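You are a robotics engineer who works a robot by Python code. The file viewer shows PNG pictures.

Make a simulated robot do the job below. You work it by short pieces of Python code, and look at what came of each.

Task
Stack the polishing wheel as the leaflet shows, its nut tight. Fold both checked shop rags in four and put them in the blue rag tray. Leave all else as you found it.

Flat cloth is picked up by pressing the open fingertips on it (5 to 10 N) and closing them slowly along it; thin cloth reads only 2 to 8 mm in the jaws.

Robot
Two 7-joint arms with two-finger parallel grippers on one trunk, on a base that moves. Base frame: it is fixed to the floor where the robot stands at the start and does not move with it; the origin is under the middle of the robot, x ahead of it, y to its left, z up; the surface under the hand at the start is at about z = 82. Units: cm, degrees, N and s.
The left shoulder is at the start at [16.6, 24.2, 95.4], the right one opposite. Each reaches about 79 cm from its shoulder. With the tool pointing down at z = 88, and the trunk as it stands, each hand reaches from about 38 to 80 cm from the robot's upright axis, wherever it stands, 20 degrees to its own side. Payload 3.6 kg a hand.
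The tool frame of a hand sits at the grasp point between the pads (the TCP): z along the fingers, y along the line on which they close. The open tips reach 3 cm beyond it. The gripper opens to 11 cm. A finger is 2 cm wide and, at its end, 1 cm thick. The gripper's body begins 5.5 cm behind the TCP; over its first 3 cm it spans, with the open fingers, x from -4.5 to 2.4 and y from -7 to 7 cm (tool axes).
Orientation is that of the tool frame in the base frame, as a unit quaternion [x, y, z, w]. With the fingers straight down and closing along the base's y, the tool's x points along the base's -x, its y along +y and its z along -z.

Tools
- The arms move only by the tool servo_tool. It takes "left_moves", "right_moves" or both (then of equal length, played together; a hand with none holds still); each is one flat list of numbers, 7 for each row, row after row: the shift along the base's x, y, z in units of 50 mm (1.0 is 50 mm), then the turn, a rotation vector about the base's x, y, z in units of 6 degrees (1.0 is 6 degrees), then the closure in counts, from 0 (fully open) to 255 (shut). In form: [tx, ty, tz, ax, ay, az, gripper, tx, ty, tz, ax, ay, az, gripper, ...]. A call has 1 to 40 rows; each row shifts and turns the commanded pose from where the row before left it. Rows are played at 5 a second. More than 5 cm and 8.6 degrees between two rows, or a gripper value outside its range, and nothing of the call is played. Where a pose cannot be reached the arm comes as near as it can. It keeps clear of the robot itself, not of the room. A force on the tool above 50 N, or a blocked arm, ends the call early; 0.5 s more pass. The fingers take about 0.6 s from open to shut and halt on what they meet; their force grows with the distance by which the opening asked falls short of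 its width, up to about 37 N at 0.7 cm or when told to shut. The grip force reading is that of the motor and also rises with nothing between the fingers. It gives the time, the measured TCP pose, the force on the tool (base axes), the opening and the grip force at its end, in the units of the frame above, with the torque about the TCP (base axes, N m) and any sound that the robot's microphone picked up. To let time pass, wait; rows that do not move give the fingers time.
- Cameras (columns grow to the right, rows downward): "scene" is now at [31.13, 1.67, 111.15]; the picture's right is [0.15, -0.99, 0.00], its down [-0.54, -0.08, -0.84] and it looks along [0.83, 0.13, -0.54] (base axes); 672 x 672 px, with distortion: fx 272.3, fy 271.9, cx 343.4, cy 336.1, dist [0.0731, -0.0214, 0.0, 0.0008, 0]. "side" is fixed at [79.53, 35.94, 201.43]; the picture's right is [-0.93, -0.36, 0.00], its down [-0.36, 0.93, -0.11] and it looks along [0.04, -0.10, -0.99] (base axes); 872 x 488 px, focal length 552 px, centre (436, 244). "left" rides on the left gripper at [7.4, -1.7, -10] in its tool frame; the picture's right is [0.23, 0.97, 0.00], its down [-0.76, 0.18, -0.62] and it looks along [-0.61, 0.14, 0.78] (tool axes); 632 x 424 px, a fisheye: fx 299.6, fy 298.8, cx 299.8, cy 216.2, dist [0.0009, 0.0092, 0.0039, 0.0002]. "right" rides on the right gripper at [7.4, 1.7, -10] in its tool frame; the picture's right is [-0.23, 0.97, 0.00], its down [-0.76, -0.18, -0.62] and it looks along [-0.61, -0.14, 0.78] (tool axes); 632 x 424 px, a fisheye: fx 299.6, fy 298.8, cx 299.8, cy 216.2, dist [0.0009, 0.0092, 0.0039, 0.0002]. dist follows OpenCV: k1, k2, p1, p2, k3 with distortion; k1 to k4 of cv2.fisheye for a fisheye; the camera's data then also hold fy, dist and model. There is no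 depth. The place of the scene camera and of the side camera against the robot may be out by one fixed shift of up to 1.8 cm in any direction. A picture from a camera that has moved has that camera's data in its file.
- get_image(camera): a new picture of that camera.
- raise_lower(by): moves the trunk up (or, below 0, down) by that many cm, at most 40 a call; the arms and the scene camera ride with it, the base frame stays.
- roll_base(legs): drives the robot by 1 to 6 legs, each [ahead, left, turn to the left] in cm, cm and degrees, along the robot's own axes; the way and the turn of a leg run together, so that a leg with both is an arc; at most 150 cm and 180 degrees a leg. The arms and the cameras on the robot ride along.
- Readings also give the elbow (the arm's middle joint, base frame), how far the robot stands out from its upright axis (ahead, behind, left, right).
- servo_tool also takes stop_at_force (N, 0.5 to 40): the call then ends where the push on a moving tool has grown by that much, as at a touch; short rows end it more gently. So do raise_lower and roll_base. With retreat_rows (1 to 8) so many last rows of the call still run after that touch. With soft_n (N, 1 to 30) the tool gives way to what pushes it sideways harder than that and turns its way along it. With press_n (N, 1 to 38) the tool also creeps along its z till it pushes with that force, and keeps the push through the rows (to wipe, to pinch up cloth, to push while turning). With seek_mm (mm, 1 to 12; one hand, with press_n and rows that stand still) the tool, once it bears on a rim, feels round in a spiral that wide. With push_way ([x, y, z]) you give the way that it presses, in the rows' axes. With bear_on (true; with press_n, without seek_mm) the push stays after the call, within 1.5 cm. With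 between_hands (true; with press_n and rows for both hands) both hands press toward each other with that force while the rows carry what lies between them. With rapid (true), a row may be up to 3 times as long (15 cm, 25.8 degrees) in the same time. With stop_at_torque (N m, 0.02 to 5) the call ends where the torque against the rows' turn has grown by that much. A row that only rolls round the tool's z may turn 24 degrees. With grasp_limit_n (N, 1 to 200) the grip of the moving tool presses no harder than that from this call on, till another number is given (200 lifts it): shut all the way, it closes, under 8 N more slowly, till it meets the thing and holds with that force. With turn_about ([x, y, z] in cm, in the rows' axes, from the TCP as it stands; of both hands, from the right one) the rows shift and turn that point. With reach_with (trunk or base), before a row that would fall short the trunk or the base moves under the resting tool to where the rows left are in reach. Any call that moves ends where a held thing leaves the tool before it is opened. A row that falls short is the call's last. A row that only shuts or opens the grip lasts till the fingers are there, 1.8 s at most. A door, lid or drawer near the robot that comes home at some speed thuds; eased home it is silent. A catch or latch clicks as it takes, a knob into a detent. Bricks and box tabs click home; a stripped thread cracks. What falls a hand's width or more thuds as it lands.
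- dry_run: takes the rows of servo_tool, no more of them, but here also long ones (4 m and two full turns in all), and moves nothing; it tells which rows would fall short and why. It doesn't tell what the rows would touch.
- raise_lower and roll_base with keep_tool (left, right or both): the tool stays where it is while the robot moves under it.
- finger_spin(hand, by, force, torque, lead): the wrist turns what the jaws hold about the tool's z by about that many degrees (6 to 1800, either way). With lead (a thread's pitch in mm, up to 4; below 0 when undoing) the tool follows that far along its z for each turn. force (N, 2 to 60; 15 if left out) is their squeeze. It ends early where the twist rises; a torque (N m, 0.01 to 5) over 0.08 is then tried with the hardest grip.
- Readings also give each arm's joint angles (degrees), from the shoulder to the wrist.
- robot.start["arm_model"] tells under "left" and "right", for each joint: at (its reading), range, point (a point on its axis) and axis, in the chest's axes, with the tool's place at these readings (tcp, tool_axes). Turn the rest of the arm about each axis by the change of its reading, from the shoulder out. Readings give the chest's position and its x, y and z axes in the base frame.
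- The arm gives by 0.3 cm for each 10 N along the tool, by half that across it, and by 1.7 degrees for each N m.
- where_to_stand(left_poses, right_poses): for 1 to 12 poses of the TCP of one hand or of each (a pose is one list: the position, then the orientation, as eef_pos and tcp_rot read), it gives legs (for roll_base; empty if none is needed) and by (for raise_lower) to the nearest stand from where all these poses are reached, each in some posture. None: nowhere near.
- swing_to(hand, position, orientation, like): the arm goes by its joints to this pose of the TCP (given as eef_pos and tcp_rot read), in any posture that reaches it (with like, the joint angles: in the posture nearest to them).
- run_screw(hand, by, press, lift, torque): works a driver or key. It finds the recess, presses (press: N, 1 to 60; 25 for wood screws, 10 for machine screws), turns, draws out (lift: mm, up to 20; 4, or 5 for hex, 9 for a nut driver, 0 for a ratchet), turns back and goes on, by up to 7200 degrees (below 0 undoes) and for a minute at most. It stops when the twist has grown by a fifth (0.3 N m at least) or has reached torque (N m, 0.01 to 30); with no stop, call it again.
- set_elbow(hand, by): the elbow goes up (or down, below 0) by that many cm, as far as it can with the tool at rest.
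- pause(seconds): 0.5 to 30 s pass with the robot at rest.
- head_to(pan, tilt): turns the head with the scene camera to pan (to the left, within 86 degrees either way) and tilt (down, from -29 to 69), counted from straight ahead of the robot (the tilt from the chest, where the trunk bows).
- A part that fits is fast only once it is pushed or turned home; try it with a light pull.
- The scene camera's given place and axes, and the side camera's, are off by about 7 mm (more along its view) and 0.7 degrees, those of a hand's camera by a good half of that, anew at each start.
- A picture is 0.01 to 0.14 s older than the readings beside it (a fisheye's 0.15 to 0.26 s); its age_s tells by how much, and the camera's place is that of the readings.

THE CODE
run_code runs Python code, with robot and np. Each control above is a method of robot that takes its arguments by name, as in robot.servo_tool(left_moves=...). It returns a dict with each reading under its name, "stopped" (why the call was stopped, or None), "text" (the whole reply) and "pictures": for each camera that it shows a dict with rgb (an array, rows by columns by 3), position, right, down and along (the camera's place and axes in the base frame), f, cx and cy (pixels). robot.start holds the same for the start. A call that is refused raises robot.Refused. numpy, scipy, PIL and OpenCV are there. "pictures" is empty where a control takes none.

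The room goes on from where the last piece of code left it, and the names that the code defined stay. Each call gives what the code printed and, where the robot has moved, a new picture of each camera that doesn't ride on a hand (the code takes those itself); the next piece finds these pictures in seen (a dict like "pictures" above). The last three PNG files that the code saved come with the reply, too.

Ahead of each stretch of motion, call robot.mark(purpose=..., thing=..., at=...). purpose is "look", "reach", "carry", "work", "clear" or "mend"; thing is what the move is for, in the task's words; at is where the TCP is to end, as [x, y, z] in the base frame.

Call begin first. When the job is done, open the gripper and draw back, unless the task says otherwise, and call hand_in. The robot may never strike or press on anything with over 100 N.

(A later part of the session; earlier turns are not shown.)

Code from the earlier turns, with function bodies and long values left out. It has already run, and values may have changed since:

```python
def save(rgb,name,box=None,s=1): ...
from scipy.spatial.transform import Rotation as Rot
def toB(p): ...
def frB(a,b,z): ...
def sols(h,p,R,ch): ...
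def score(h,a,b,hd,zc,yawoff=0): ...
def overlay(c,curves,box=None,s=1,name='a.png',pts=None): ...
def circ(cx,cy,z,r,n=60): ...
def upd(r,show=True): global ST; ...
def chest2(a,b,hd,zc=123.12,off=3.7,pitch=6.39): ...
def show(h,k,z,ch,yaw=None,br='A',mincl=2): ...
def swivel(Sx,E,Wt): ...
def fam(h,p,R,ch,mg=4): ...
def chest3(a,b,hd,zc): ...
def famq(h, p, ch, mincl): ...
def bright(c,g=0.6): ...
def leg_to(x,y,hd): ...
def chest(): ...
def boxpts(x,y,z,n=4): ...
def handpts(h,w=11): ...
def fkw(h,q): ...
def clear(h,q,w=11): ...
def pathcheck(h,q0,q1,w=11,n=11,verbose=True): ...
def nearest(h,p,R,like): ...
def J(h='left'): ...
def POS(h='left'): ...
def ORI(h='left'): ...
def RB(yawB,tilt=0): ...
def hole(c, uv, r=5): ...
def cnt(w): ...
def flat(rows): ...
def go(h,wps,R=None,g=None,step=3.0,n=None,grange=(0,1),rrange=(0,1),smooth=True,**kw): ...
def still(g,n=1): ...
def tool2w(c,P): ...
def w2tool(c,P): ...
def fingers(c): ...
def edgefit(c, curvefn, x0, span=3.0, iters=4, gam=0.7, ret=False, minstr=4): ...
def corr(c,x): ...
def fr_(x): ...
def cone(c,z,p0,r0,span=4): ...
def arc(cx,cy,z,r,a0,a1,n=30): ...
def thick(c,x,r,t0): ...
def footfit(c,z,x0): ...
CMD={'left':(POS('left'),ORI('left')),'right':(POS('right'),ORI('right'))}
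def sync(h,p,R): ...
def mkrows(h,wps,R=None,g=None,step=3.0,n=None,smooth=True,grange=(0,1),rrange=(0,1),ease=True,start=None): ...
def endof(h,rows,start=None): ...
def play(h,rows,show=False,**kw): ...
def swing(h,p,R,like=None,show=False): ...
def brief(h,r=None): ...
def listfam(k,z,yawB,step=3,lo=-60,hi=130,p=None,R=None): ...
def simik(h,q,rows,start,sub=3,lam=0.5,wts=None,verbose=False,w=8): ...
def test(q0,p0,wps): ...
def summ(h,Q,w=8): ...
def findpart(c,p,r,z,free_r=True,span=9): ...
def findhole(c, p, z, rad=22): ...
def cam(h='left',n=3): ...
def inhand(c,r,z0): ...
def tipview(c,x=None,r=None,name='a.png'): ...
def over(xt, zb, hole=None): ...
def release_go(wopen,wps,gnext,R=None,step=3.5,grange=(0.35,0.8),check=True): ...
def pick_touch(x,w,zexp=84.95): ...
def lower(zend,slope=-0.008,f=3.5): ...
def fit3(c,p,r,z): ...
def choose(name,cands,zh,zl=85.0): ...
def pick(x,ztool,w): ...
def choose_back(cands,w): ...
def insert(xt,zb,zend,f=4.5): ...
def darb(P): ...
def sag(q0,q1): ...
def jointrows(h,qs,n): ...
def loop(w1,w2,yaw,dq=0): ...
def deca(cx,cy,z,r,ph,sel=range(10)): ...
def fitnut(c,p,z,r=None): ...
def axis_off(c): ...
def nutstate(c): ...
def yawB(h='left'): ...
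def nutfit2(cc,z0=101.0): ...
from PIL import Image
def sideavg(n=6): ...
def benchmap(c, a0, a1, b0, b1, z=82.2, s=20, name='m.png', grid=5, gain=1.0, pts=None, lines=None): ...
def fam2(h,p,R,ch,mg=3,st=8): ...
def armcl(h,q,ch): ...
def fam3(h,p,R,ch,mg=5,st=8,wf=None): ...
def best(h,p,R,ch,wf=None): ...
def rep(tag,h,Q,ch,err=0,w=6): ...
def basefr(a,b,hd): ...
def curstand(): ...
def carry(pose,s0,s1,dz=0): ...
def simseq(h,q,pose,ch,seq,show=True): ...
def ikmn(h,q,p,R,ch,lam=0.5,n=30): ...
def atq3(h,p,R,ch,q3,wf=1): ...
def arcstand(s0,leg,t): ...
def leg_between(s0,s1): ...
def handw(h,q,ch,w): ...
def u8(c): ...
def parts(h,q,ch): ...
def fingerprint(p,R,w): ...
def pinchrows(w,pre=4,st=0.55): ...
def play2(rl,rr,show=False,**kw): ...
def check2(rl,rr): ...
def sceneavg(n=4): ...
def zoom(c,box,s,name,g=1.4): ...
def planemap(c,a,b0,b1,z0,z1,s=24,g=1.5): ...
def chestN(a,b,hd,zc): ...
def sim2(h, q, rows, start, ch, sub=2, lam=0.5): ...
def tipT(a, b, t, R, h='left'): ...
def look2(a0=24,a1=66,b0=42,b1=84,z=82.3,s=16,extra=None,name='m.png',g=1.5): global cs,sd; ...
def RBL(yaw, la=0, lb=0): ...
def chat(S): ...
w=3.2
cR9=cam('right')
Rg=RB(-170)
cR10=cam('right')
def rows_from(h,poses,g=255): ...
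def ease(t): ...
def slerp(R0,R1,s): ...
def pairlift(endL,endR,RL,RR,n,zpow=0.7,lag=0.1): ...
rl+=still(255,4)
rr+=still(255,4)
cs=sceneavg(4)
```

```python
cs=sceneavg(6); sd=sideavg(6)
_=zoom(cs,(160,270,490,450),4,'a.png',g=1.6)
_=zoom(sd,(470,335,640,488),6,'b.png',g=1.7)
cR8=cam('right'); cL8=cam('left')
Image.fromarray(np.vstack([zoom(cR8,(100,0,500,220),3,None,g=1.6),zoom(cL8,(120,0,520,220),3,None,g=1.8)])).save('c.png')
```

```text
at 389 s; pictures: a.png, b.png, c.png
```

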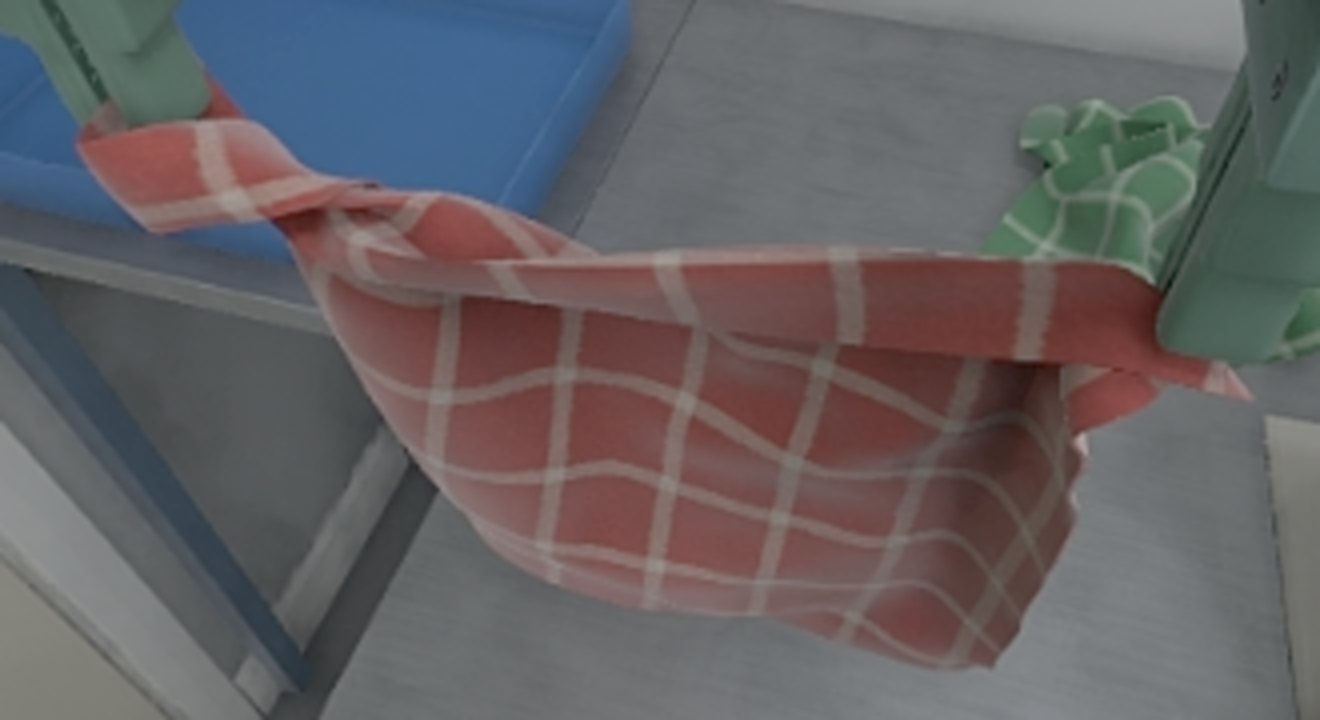

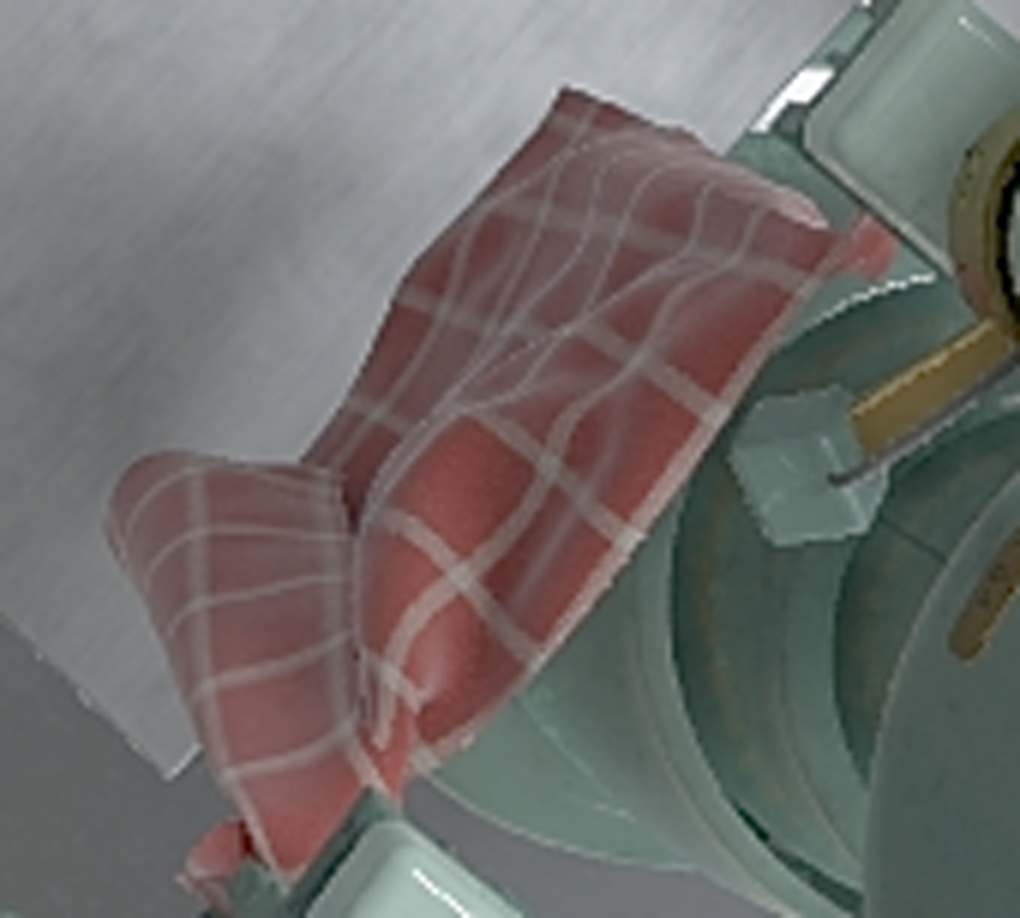

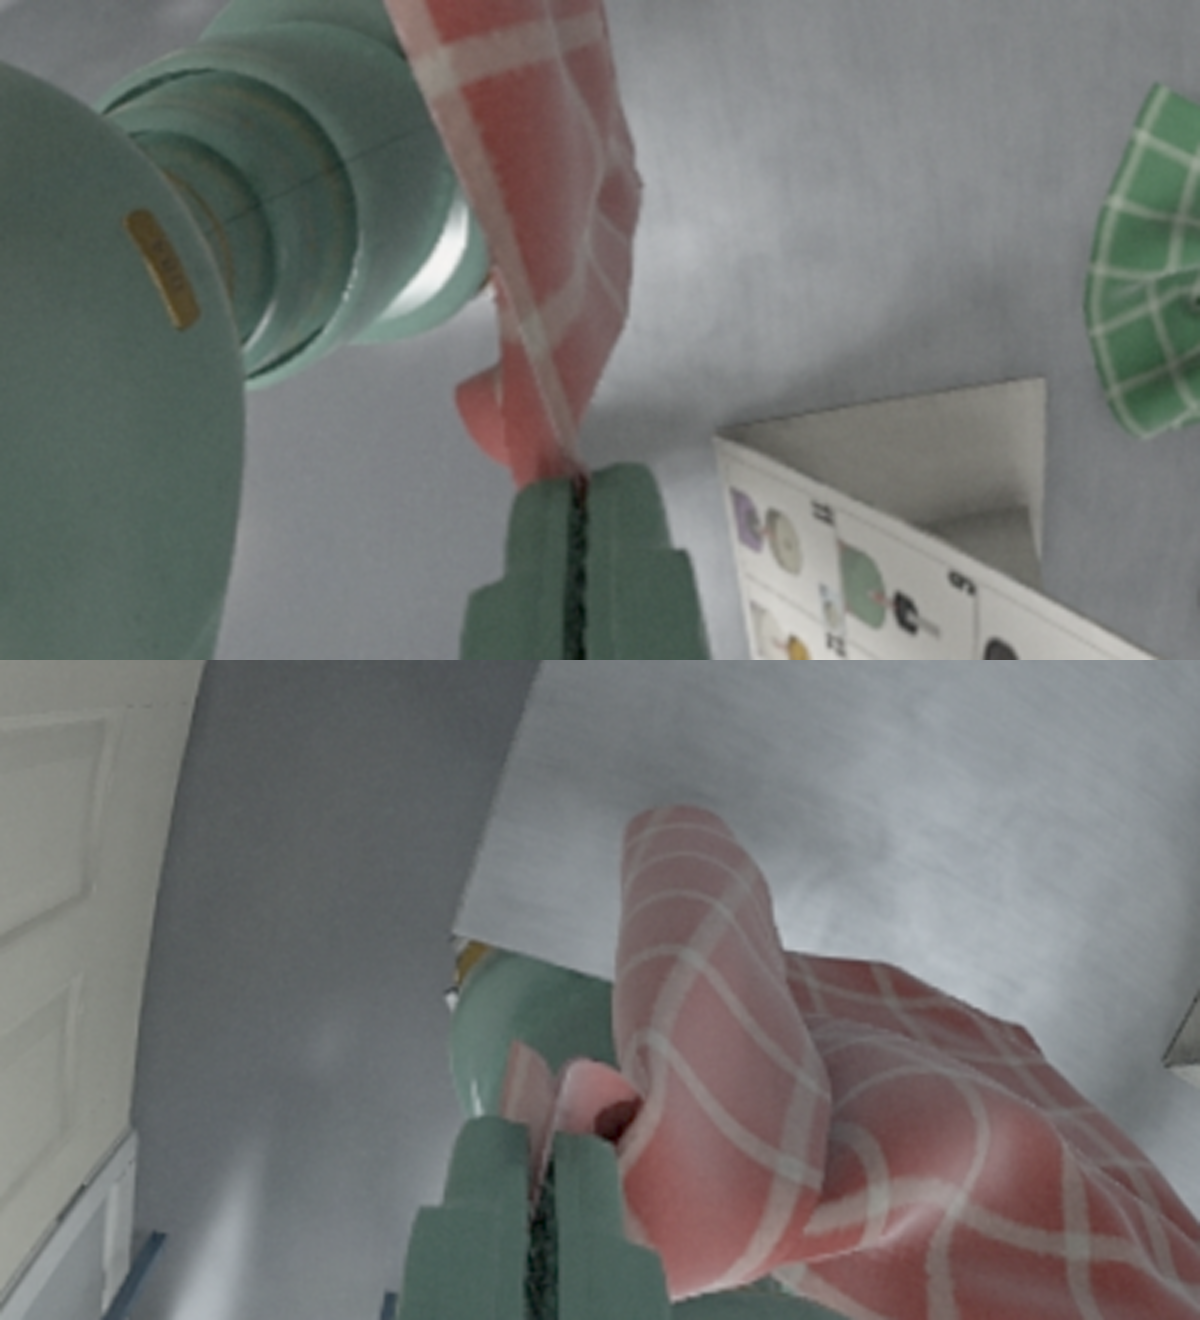

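```python
rl=mkrows('left',[frB(35,75.6,116)],RB(-42),n=19,ease=False)+still(255,4)
rr=mkrows('right',[frB(32,50.5,116.3)],RB(-88),n=1)
print(max(np.linalg.norm(x[3:6])*6 for x in rl)); check2(rl,[])
robot.mark(purpose='mend',thing='unwind the left corner of the red rag',at=[float(x) for x in frB(35,75.6,116)])
r=play('left',rl)
cs=sceneavg(4); sd=sideavg(4)
_=zoom(cs,(160,260,490,470),4,'a.png',g=1.6)
_=zoom(sd,(460,335,640,488),5,'b.png',g=1.7)
```

```text
7.000000000000005
chk        l q [ 124.   46.  -86.  116. -109.  127.  159.] E [ 21. 100. 128.] mg 13(j7) arm 42.9 hand 36.8 wall 43.2 arb 62.3 err 0.00
chk        r q [138.  25. -95. 118. -85. 102. -28.] E [ 33.  22. 136.] mg 26(j4) arm 27.5 hand 18.6 wall 46.2 arb 46.5 err 0.00
n 23 hand-hand min 7.9 end 8.3 elbow/leaflet min [33.  33.1 33.  32.8]
left t 394.0 B [ 34.96  75.56 116.03] F [-0.6, -0.3, 0.2] M [0.04, -0.08, -0.04] w 0.25 gf 37.2 q [ 125.   46.  -87.  116. -108.  126.  160.] E [ 21. 100. 128.] zc 117.97
at 395 s; pictures: scene, side, a.png, b.png
```

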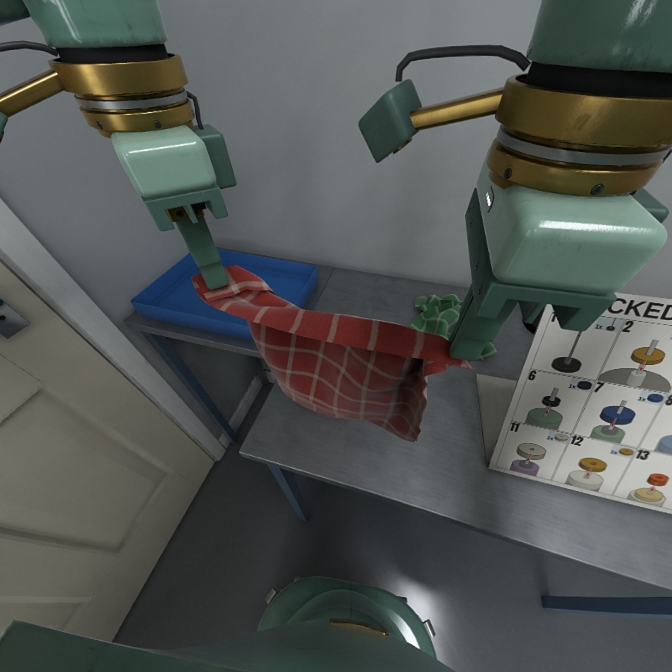

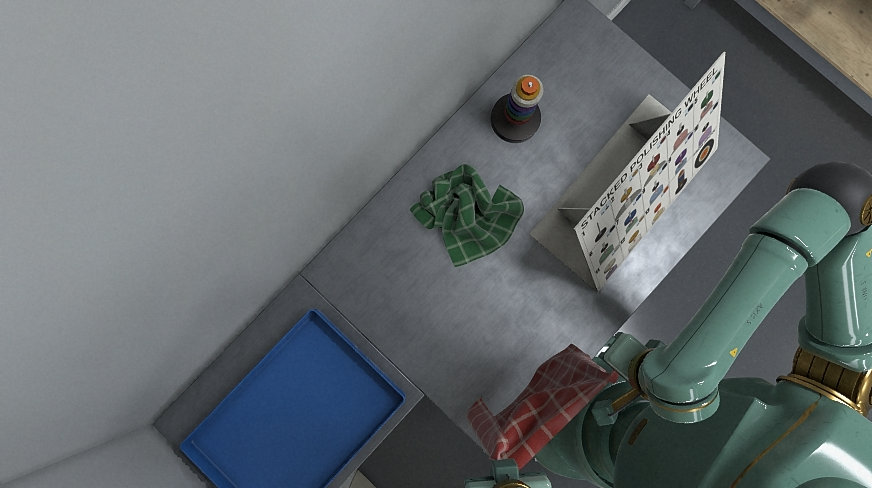

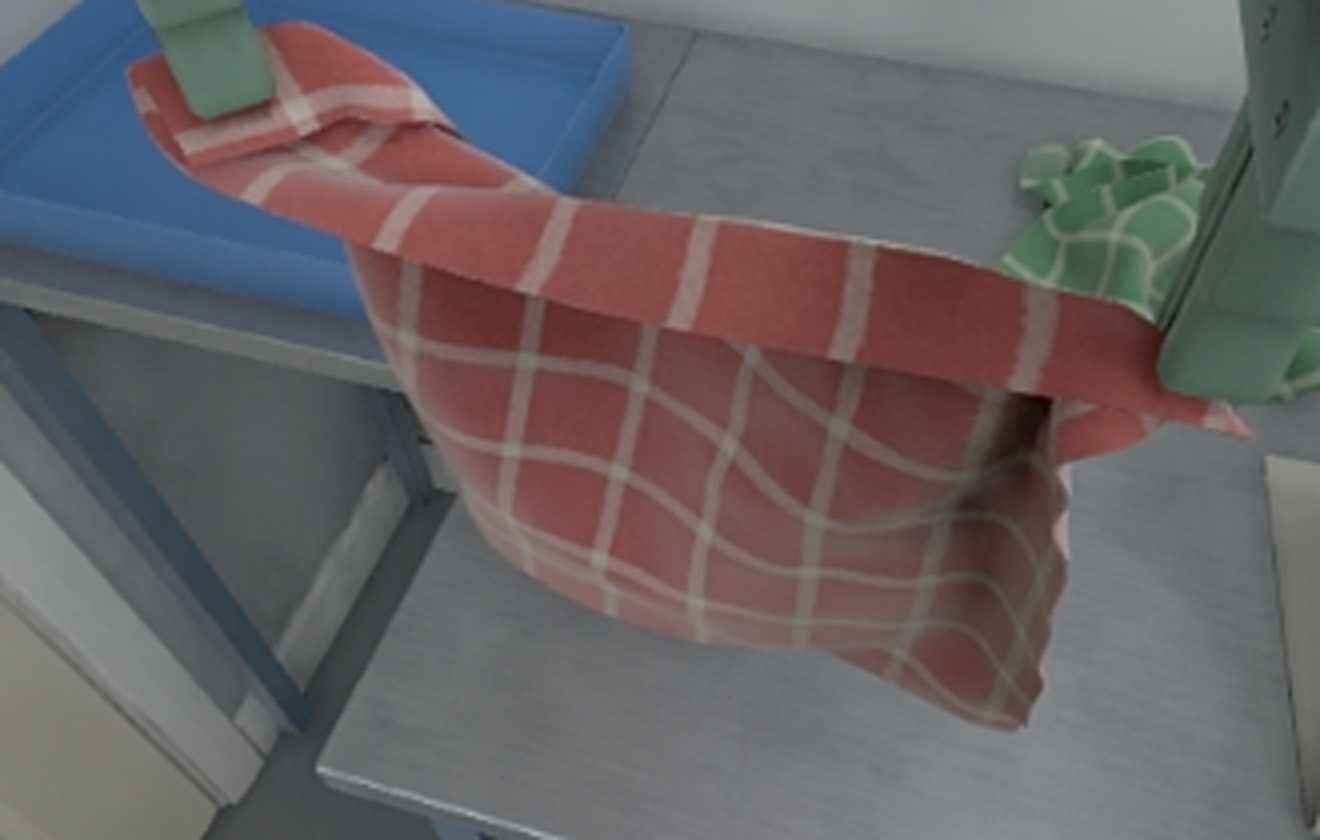

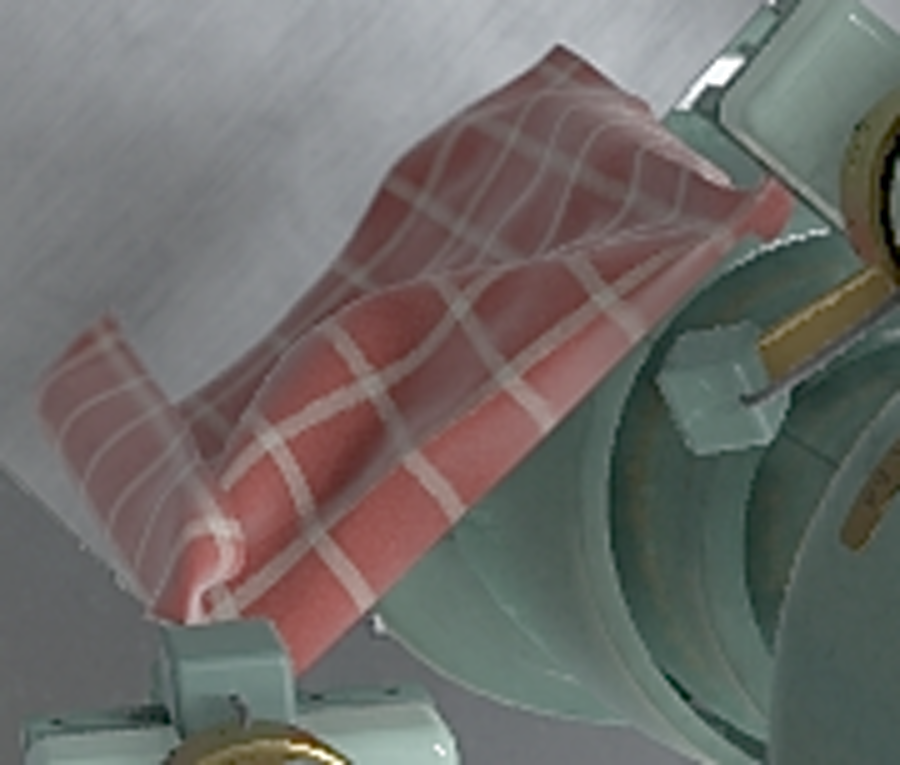

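```python
rl=mkrows('left',[frB(35,76.6,116)],RB(-34),n=3)+still(255,4)
rr=mkrows('right',[frB(32,49.1,116.3)],RB(-92),n=3)+still(255,4)
check2(rl,rr)
robot.mark(purpose='work',thing='stretch the held edge of the red rag',at=[float(x) for x in frB(35,76.6,116)])
r=play2(rl,rr)
cs=sceneavg(4); sd=sideavg(4)
_=zoom(cs,(160,260,500,470),4,'a.png',g=1.6)
_=zoom(sd,(450,325,640,488),5,'b.png',g=1.7)
```

```text
chk        l q [ 125.   48.  -87.  116. -109.  127.  166.] E [ 21. 101. 128.] mg 6(j7) arm 43.0 hand 38.2 wall 43.9 arb 63.8 err 0.00
chk        r q [138.  28. -95. 119. -85. 103. -25.] E [ 32.  20. 136.] mg 25(j4) arm 27.5 hand 17.6 wall 46.2 arb 45.6 err 0.00
n 7 hand-hand min 8.8 end 10.3 elbow/leaflet min [33.  33.1 33.  32.7]
left t 396.3 B [ 34.88  76.45 116.05] F [-3.4, -6.5, 0.3] M [-0.19, 0.03, 0.07] w 0.25 gf 37.6 q [ 125.   48.  -87.  116. -108.  127.  166.] E [ 21. 101. 128.] zc 117.97
right t 396.3 B [ 32.09  49.2  116.17] F [3.1, 7.0, -0.1] M [0.09, -0.05, -0.03] w 0.14 gf 37.1 q [138.  28. -95. 120. -86. 102. -25.] E [ 32.  20. 136.] zc 117.97
at 397 s; pictures: scene, side, a.png, b.png
```

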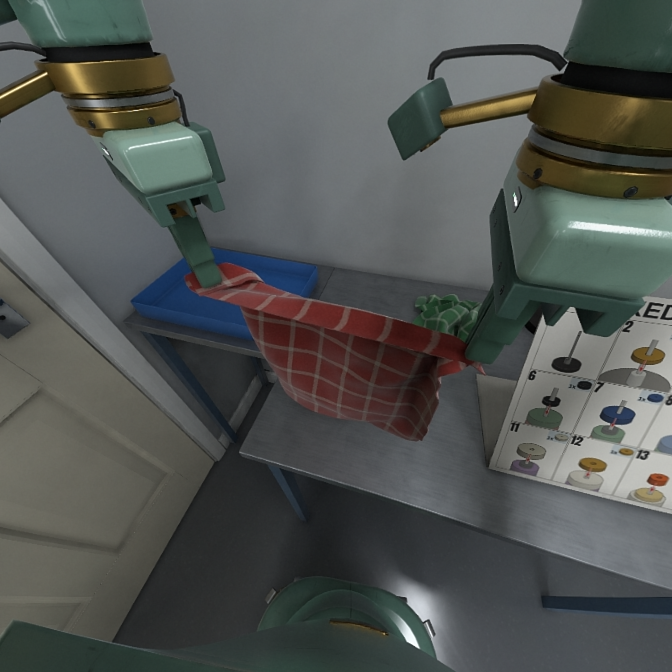

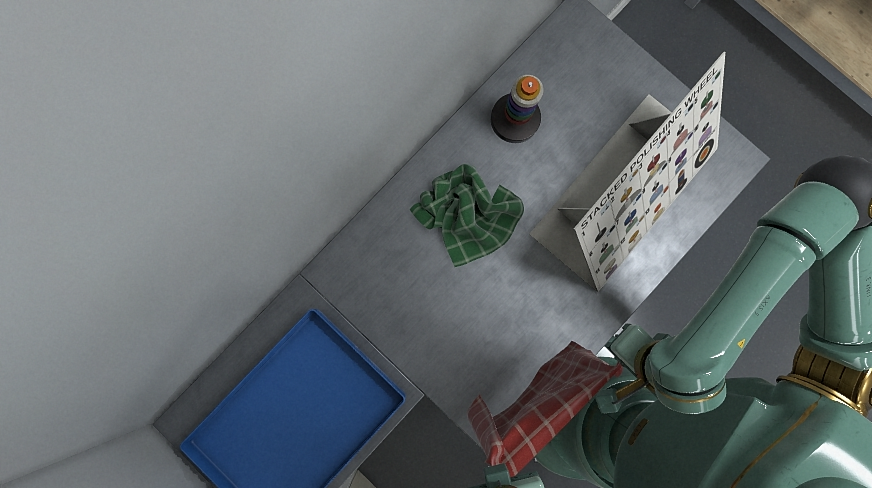

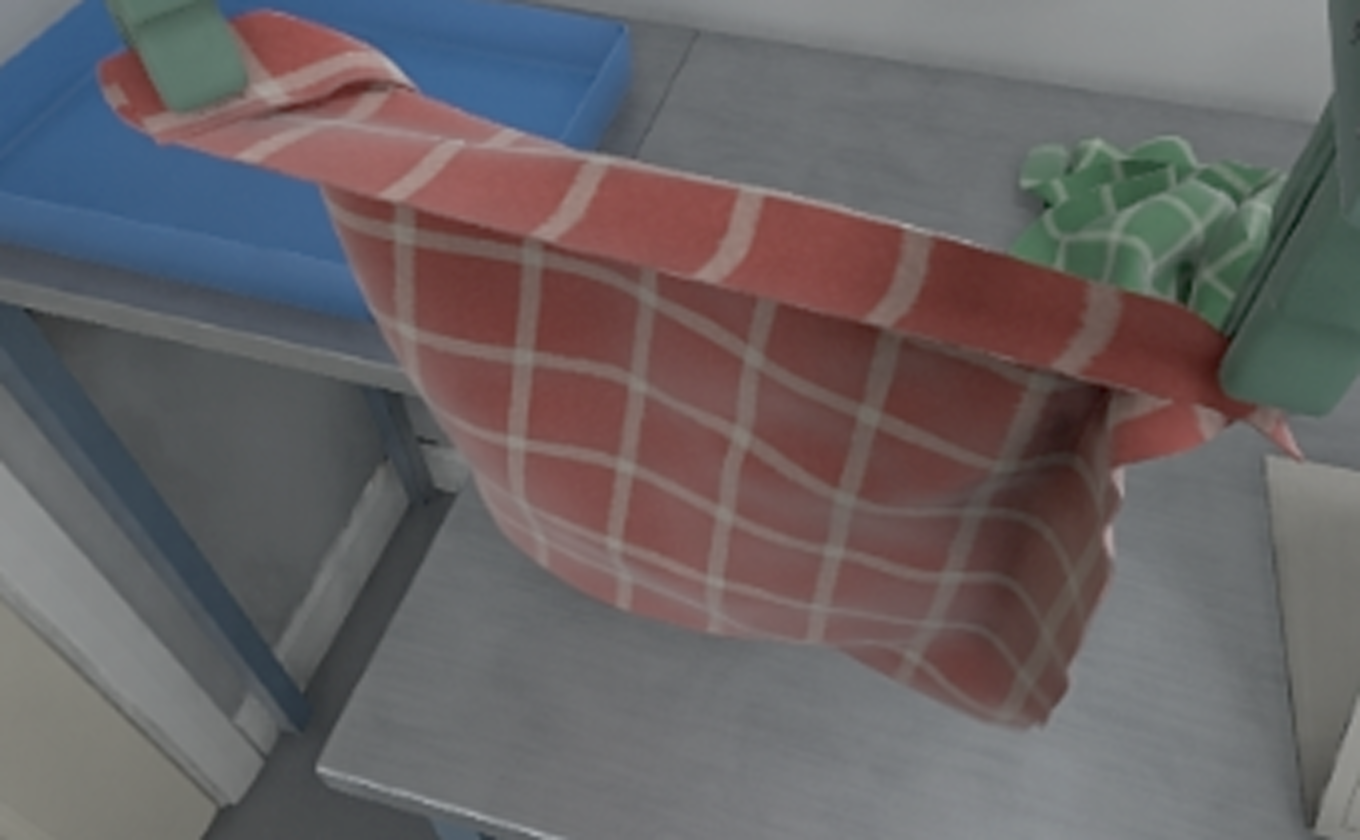

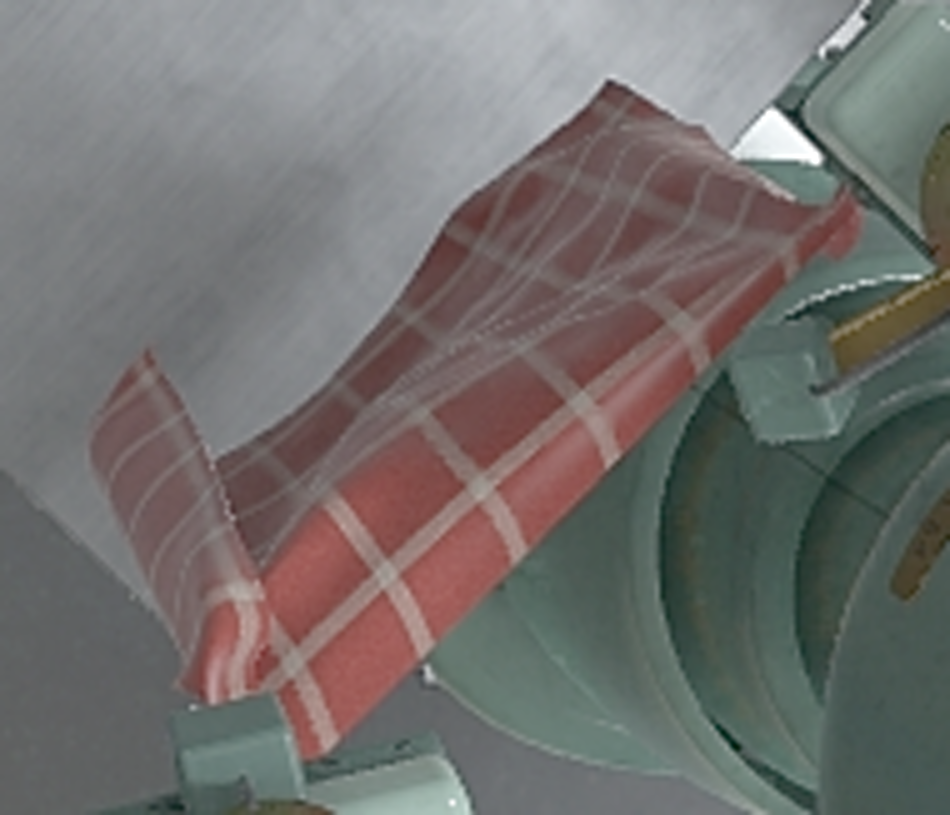

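```python
rl=mkrows('left',[frB(36.5,76.3,116),frB(48,81,116),frB(55.5,83.5,114.5)],RB(-25),n=10)
rr=mkrows('right',[frB(33.7,50.5,116.3),frB(45,55.2,116.3),frB(52.5,57.7,114.8)],RB(-92),n=10)
rl+=still(255,2); rr+=still(255,2)
check2(rl,rr)
print([round(float(np.linalg.norm(endof('left',rl[:i])[0]-endof('right',rr[:i])[0])),1) for i in range(11)])
robot.mark(purpose='mend',thing='lay the red rag flat to open its curled left side',at=[float(x) for x in frB(55.5,83.5,114.5)])
r=play2(rl,rr)
cs=sceneavg(4); sd=sideavg(4)
_=zoom(cs,(220,220,440,400),5,'a.png',g=1.6)
_=zoom(sd,(340,250,520,430),5,'b.png',g=1.7)
```

```text
chk        l q [ 121.   27. -101.   58. -116.  123.  136.] E [ 28.  92. 128.] mg 7(j7) arm 42.8 hand 37.1 wall 24.6 arb 59.2 err 0.00
chk        r q [ 128.    2. -110.   60.  -91.  109.  -64.] E [ 36.  34. 132.] mg 25(j2) arm 22.2 hand 16.1 wall 25.6 arb 38.7 err 0.00
n 12 hand-hand min 8.2 end 8.2 elbow/leaflet min [27.8 27.8 26.7 26.7]
[27.7, 26.4, 26.2, 26.1, 26.1, 26.1, 26.1, 26.0, 26.0, 26.0, 26.0]
left t 399.9 B [ 55.43  83.44 114.46] F [-0.4, -0.2, 0.1] M [0.01, -0.04, -0.04] w 0.25 gf 36.6 q [ 121.   27. -101.   58. -116.  124.  136.] E [ 28.  92. 128.] zc 117.97
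right t 399.9 B [ 52.58  57.69 114.67] F [0.1, 0.7, 0.0] M [-0.09, 0.02, -0.02] w 0.14 gf 36.9 q [ 128.    3. -110.   61.  -92.  110.  -64.] E [ 36.  34. 132.] zc 117.97
at 401 s; pictures: scene, side, a.png, b.png
```

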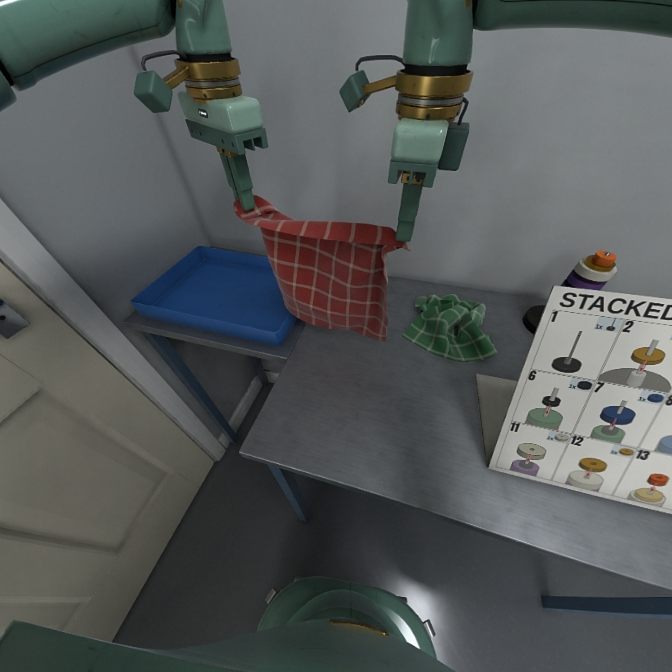

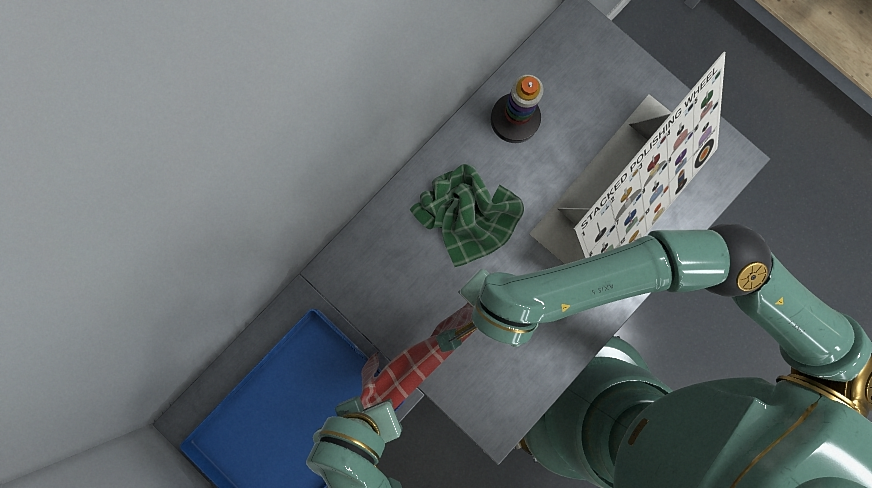

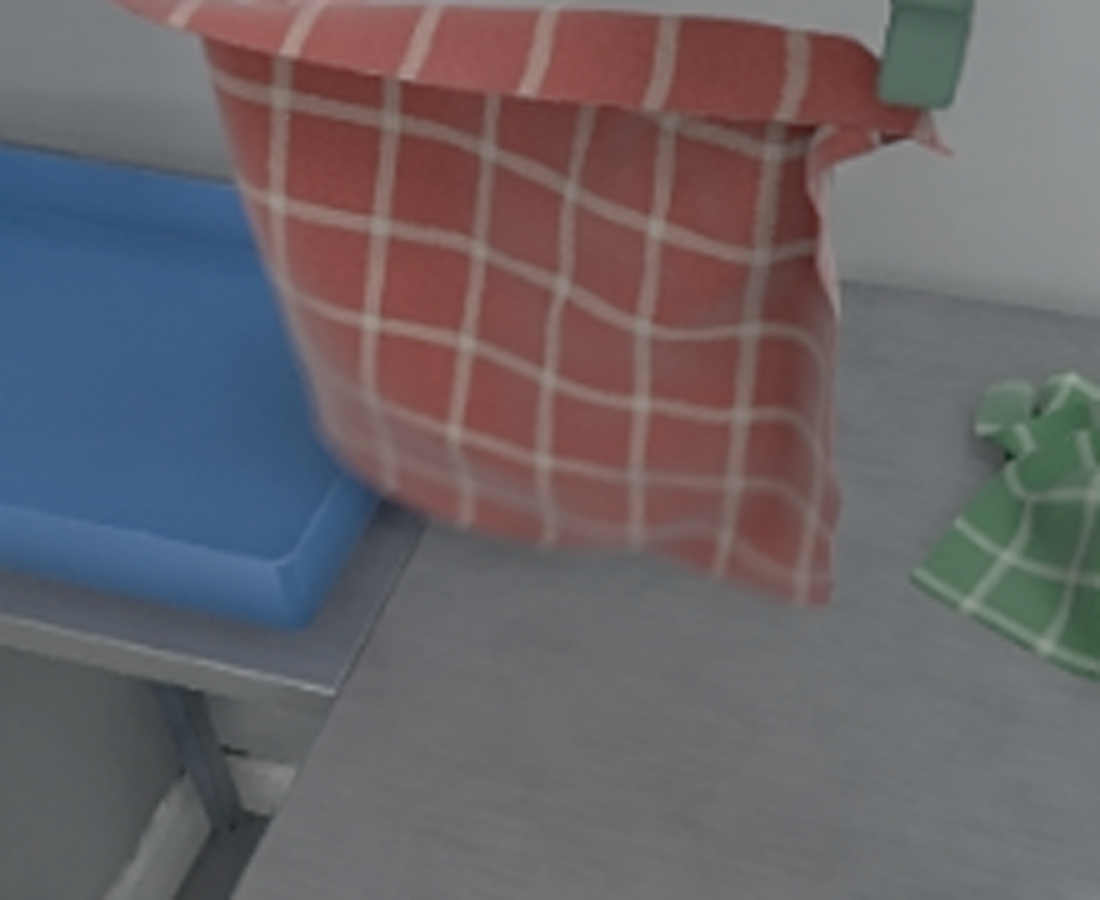

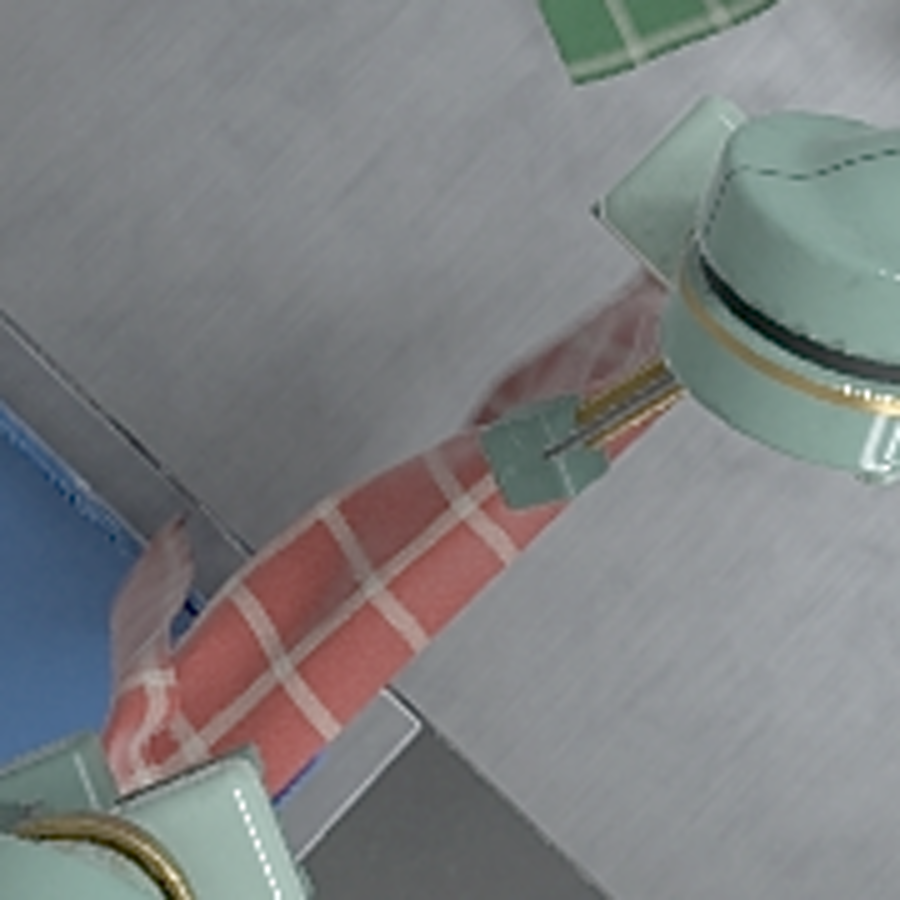

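```python
rl=mkrows('left',[frB(54,81,110.6),frB(51.5,76.5,109.3),frB(48,74,107.5)],RB(-30),n=9)+still(255,1)
rr=mkrows('right',[frB(51.2,55.2,110.9),frB(49.3,50.7,109.6),frB(46.5,48.1,107.8)],RB(-90,5),n=9)+still(255,1)
check2(rl,rr)
robot.mark(purpose='mend',thing='lay the red rag flat to open its curled left side',at=[float(x) for x in frB(48,74,107.5)])
r=play2(rl,rr)
cs=sceneavg(4); sd=sideavg(4)
_=zoom(cs,(230,240,470,400),5,'a.png',g=1.6)
_=zoom(sd,(370,250,550,430),5,'b.png',g=1.7)
```

```text
chk        l q [ 112.   32.  -92.   91. -117.  116.  163.] E [ 28.  95. 124.] mg 9(j7) arm 34.6 hand 29.4 wall 24.8 arb 52.3 err 0.00
chk        r q [ 128.   23. -111.   97.  -96.  100.  -47.] E [ 36.  23. 131.] mg 27(j2) arm 16.2 hand 8.4 wall 25.9 arb 32.3 err 0.00
n 10 hand-hand min 7.6 end 7.6 elbow/leaflet min [26.6 26.6 24.1 21.2]
left t 403.3 B [ 47.9   73.93 107.49] F [-0.4, -0.8, 0.3] M [0.04, -0.02, -0.02] w 0.25 gf 37.1 q [ 112.   32.  -92.   91. -118.  116.  164.] E [ 28.  95. 124.] zc 117.97
right t 403.3 B [ 46.48  48.08 107.69] F [0.5, 1.2, -0.1] M [-0.1, 0.03, -0.04] w 0.14 gf 36.6 q [ 128.   23. -111.   97.  -96.  100.  -47.] E [ 36.  23. 131.] zc 117.97
at 404 s; pictures: scene, side, a.png, b.png
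```

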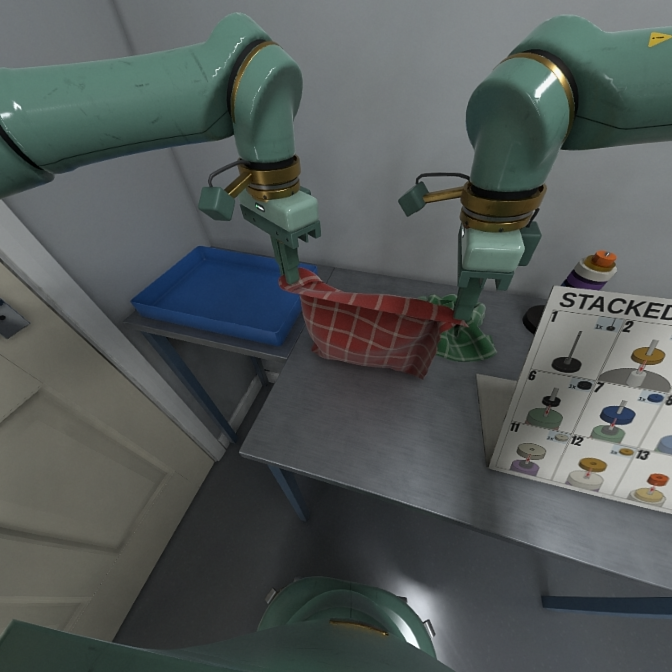

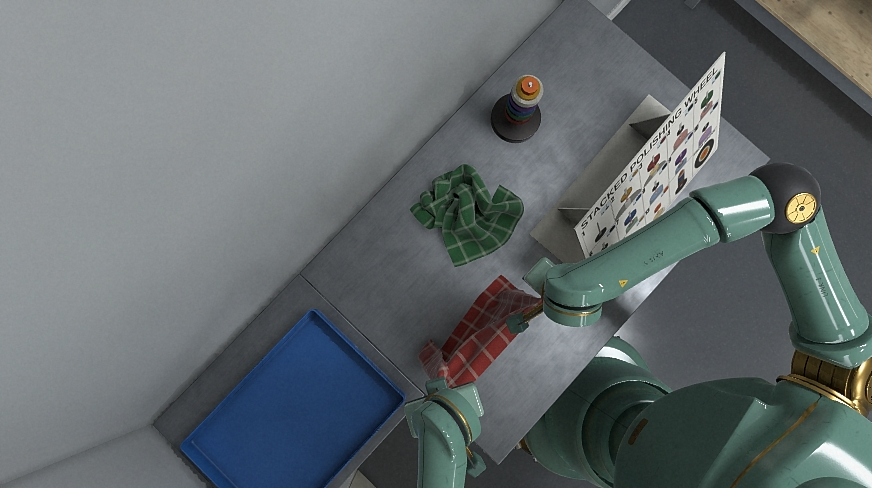

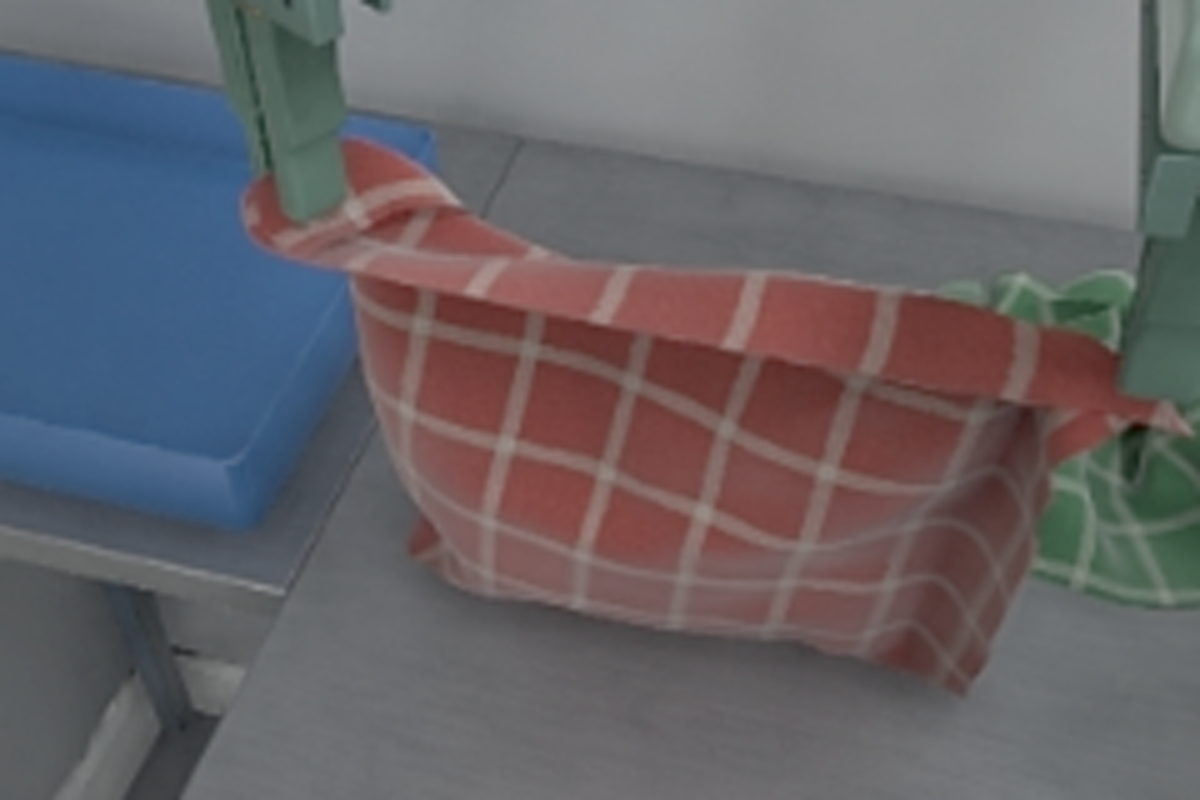

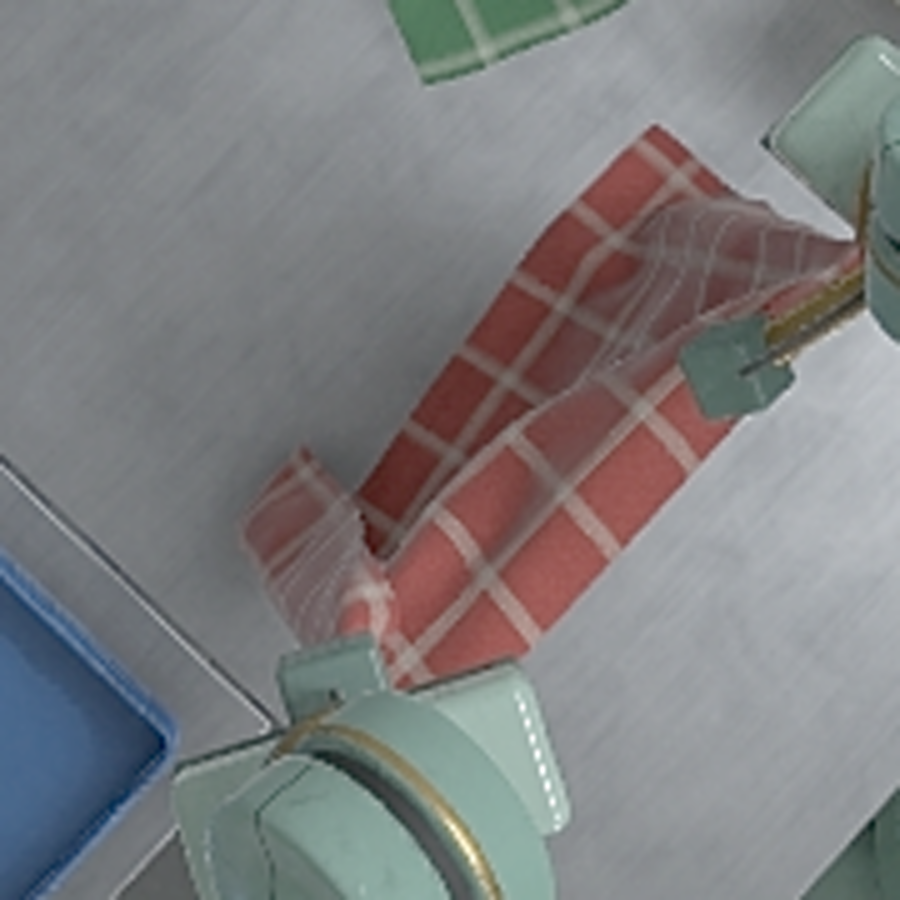

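```python
rl=mkrows('left',[frB(41,73,101),frB(34.5,72.5,93.7)],RB(-62),n=9)+still(255,1)
rr=mkrows('right',[frB(40,47.2,101.2),frB(33.5,46.7,94)],RB(-90,3),n=9)+still(255,1)
check2(rl,rr)
robot.mark(purpose='mend',thing='lay the red rag flat to open its curled left side',at=[float(x) for x in frB(34.5,72.5,93.7)])
r=play2(rl,rr)
cs=sceneavg(4); sd=sideavg(4)
_=zoom(cs,(240,310,470,470),5,'a.png',g=1.6)
_=benchmap(sd,26,58,42,80,z=82.3,s=26,gain=1.6,name='b.png')
```

```text
chk        l q [  97.   43.  -98.  126. -127.  100.  163.] E [ 25.  99. 117.] mg 7(j7) arm 32.0 hand 29.3 wall 32.5 arb 52.6 err 0.00
chk        r q [ 114.   26. -115.  129. -114.   84.   -8.] E [ 38.  21. 124.] mg 15(j4) arm 12.4 hand 7.6 wall 32.8 arb 32.7 err 0.00
n 10 hand-hand min 7.7 end 10.1 elbow/leaflet min [20.  20.  16.9 16.4]
left t 406.1 B [34.38 72.37 93.7 ] F [-1.2, -2.0, 0.3] M [-0.05, -0.02, 0.07] w 0.25 gf 36.8 q [  97.   43.  -99.  126. -127.   99.  164.] E [ 25.  99. 117.] zc 118.07
right t 406.1 B [33.44 46.67 93.88] F [1.1, 2.7, 0.0] M [-0.04, 0.03, -0.03] w 0.14 gf 37.1 q [ 114.   26. -115.  129. -114.   83.   -8.] E [ 38.  21. 124.] zc 118.07
at 406 s; pictures: scene, side, a.png, b.png
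```

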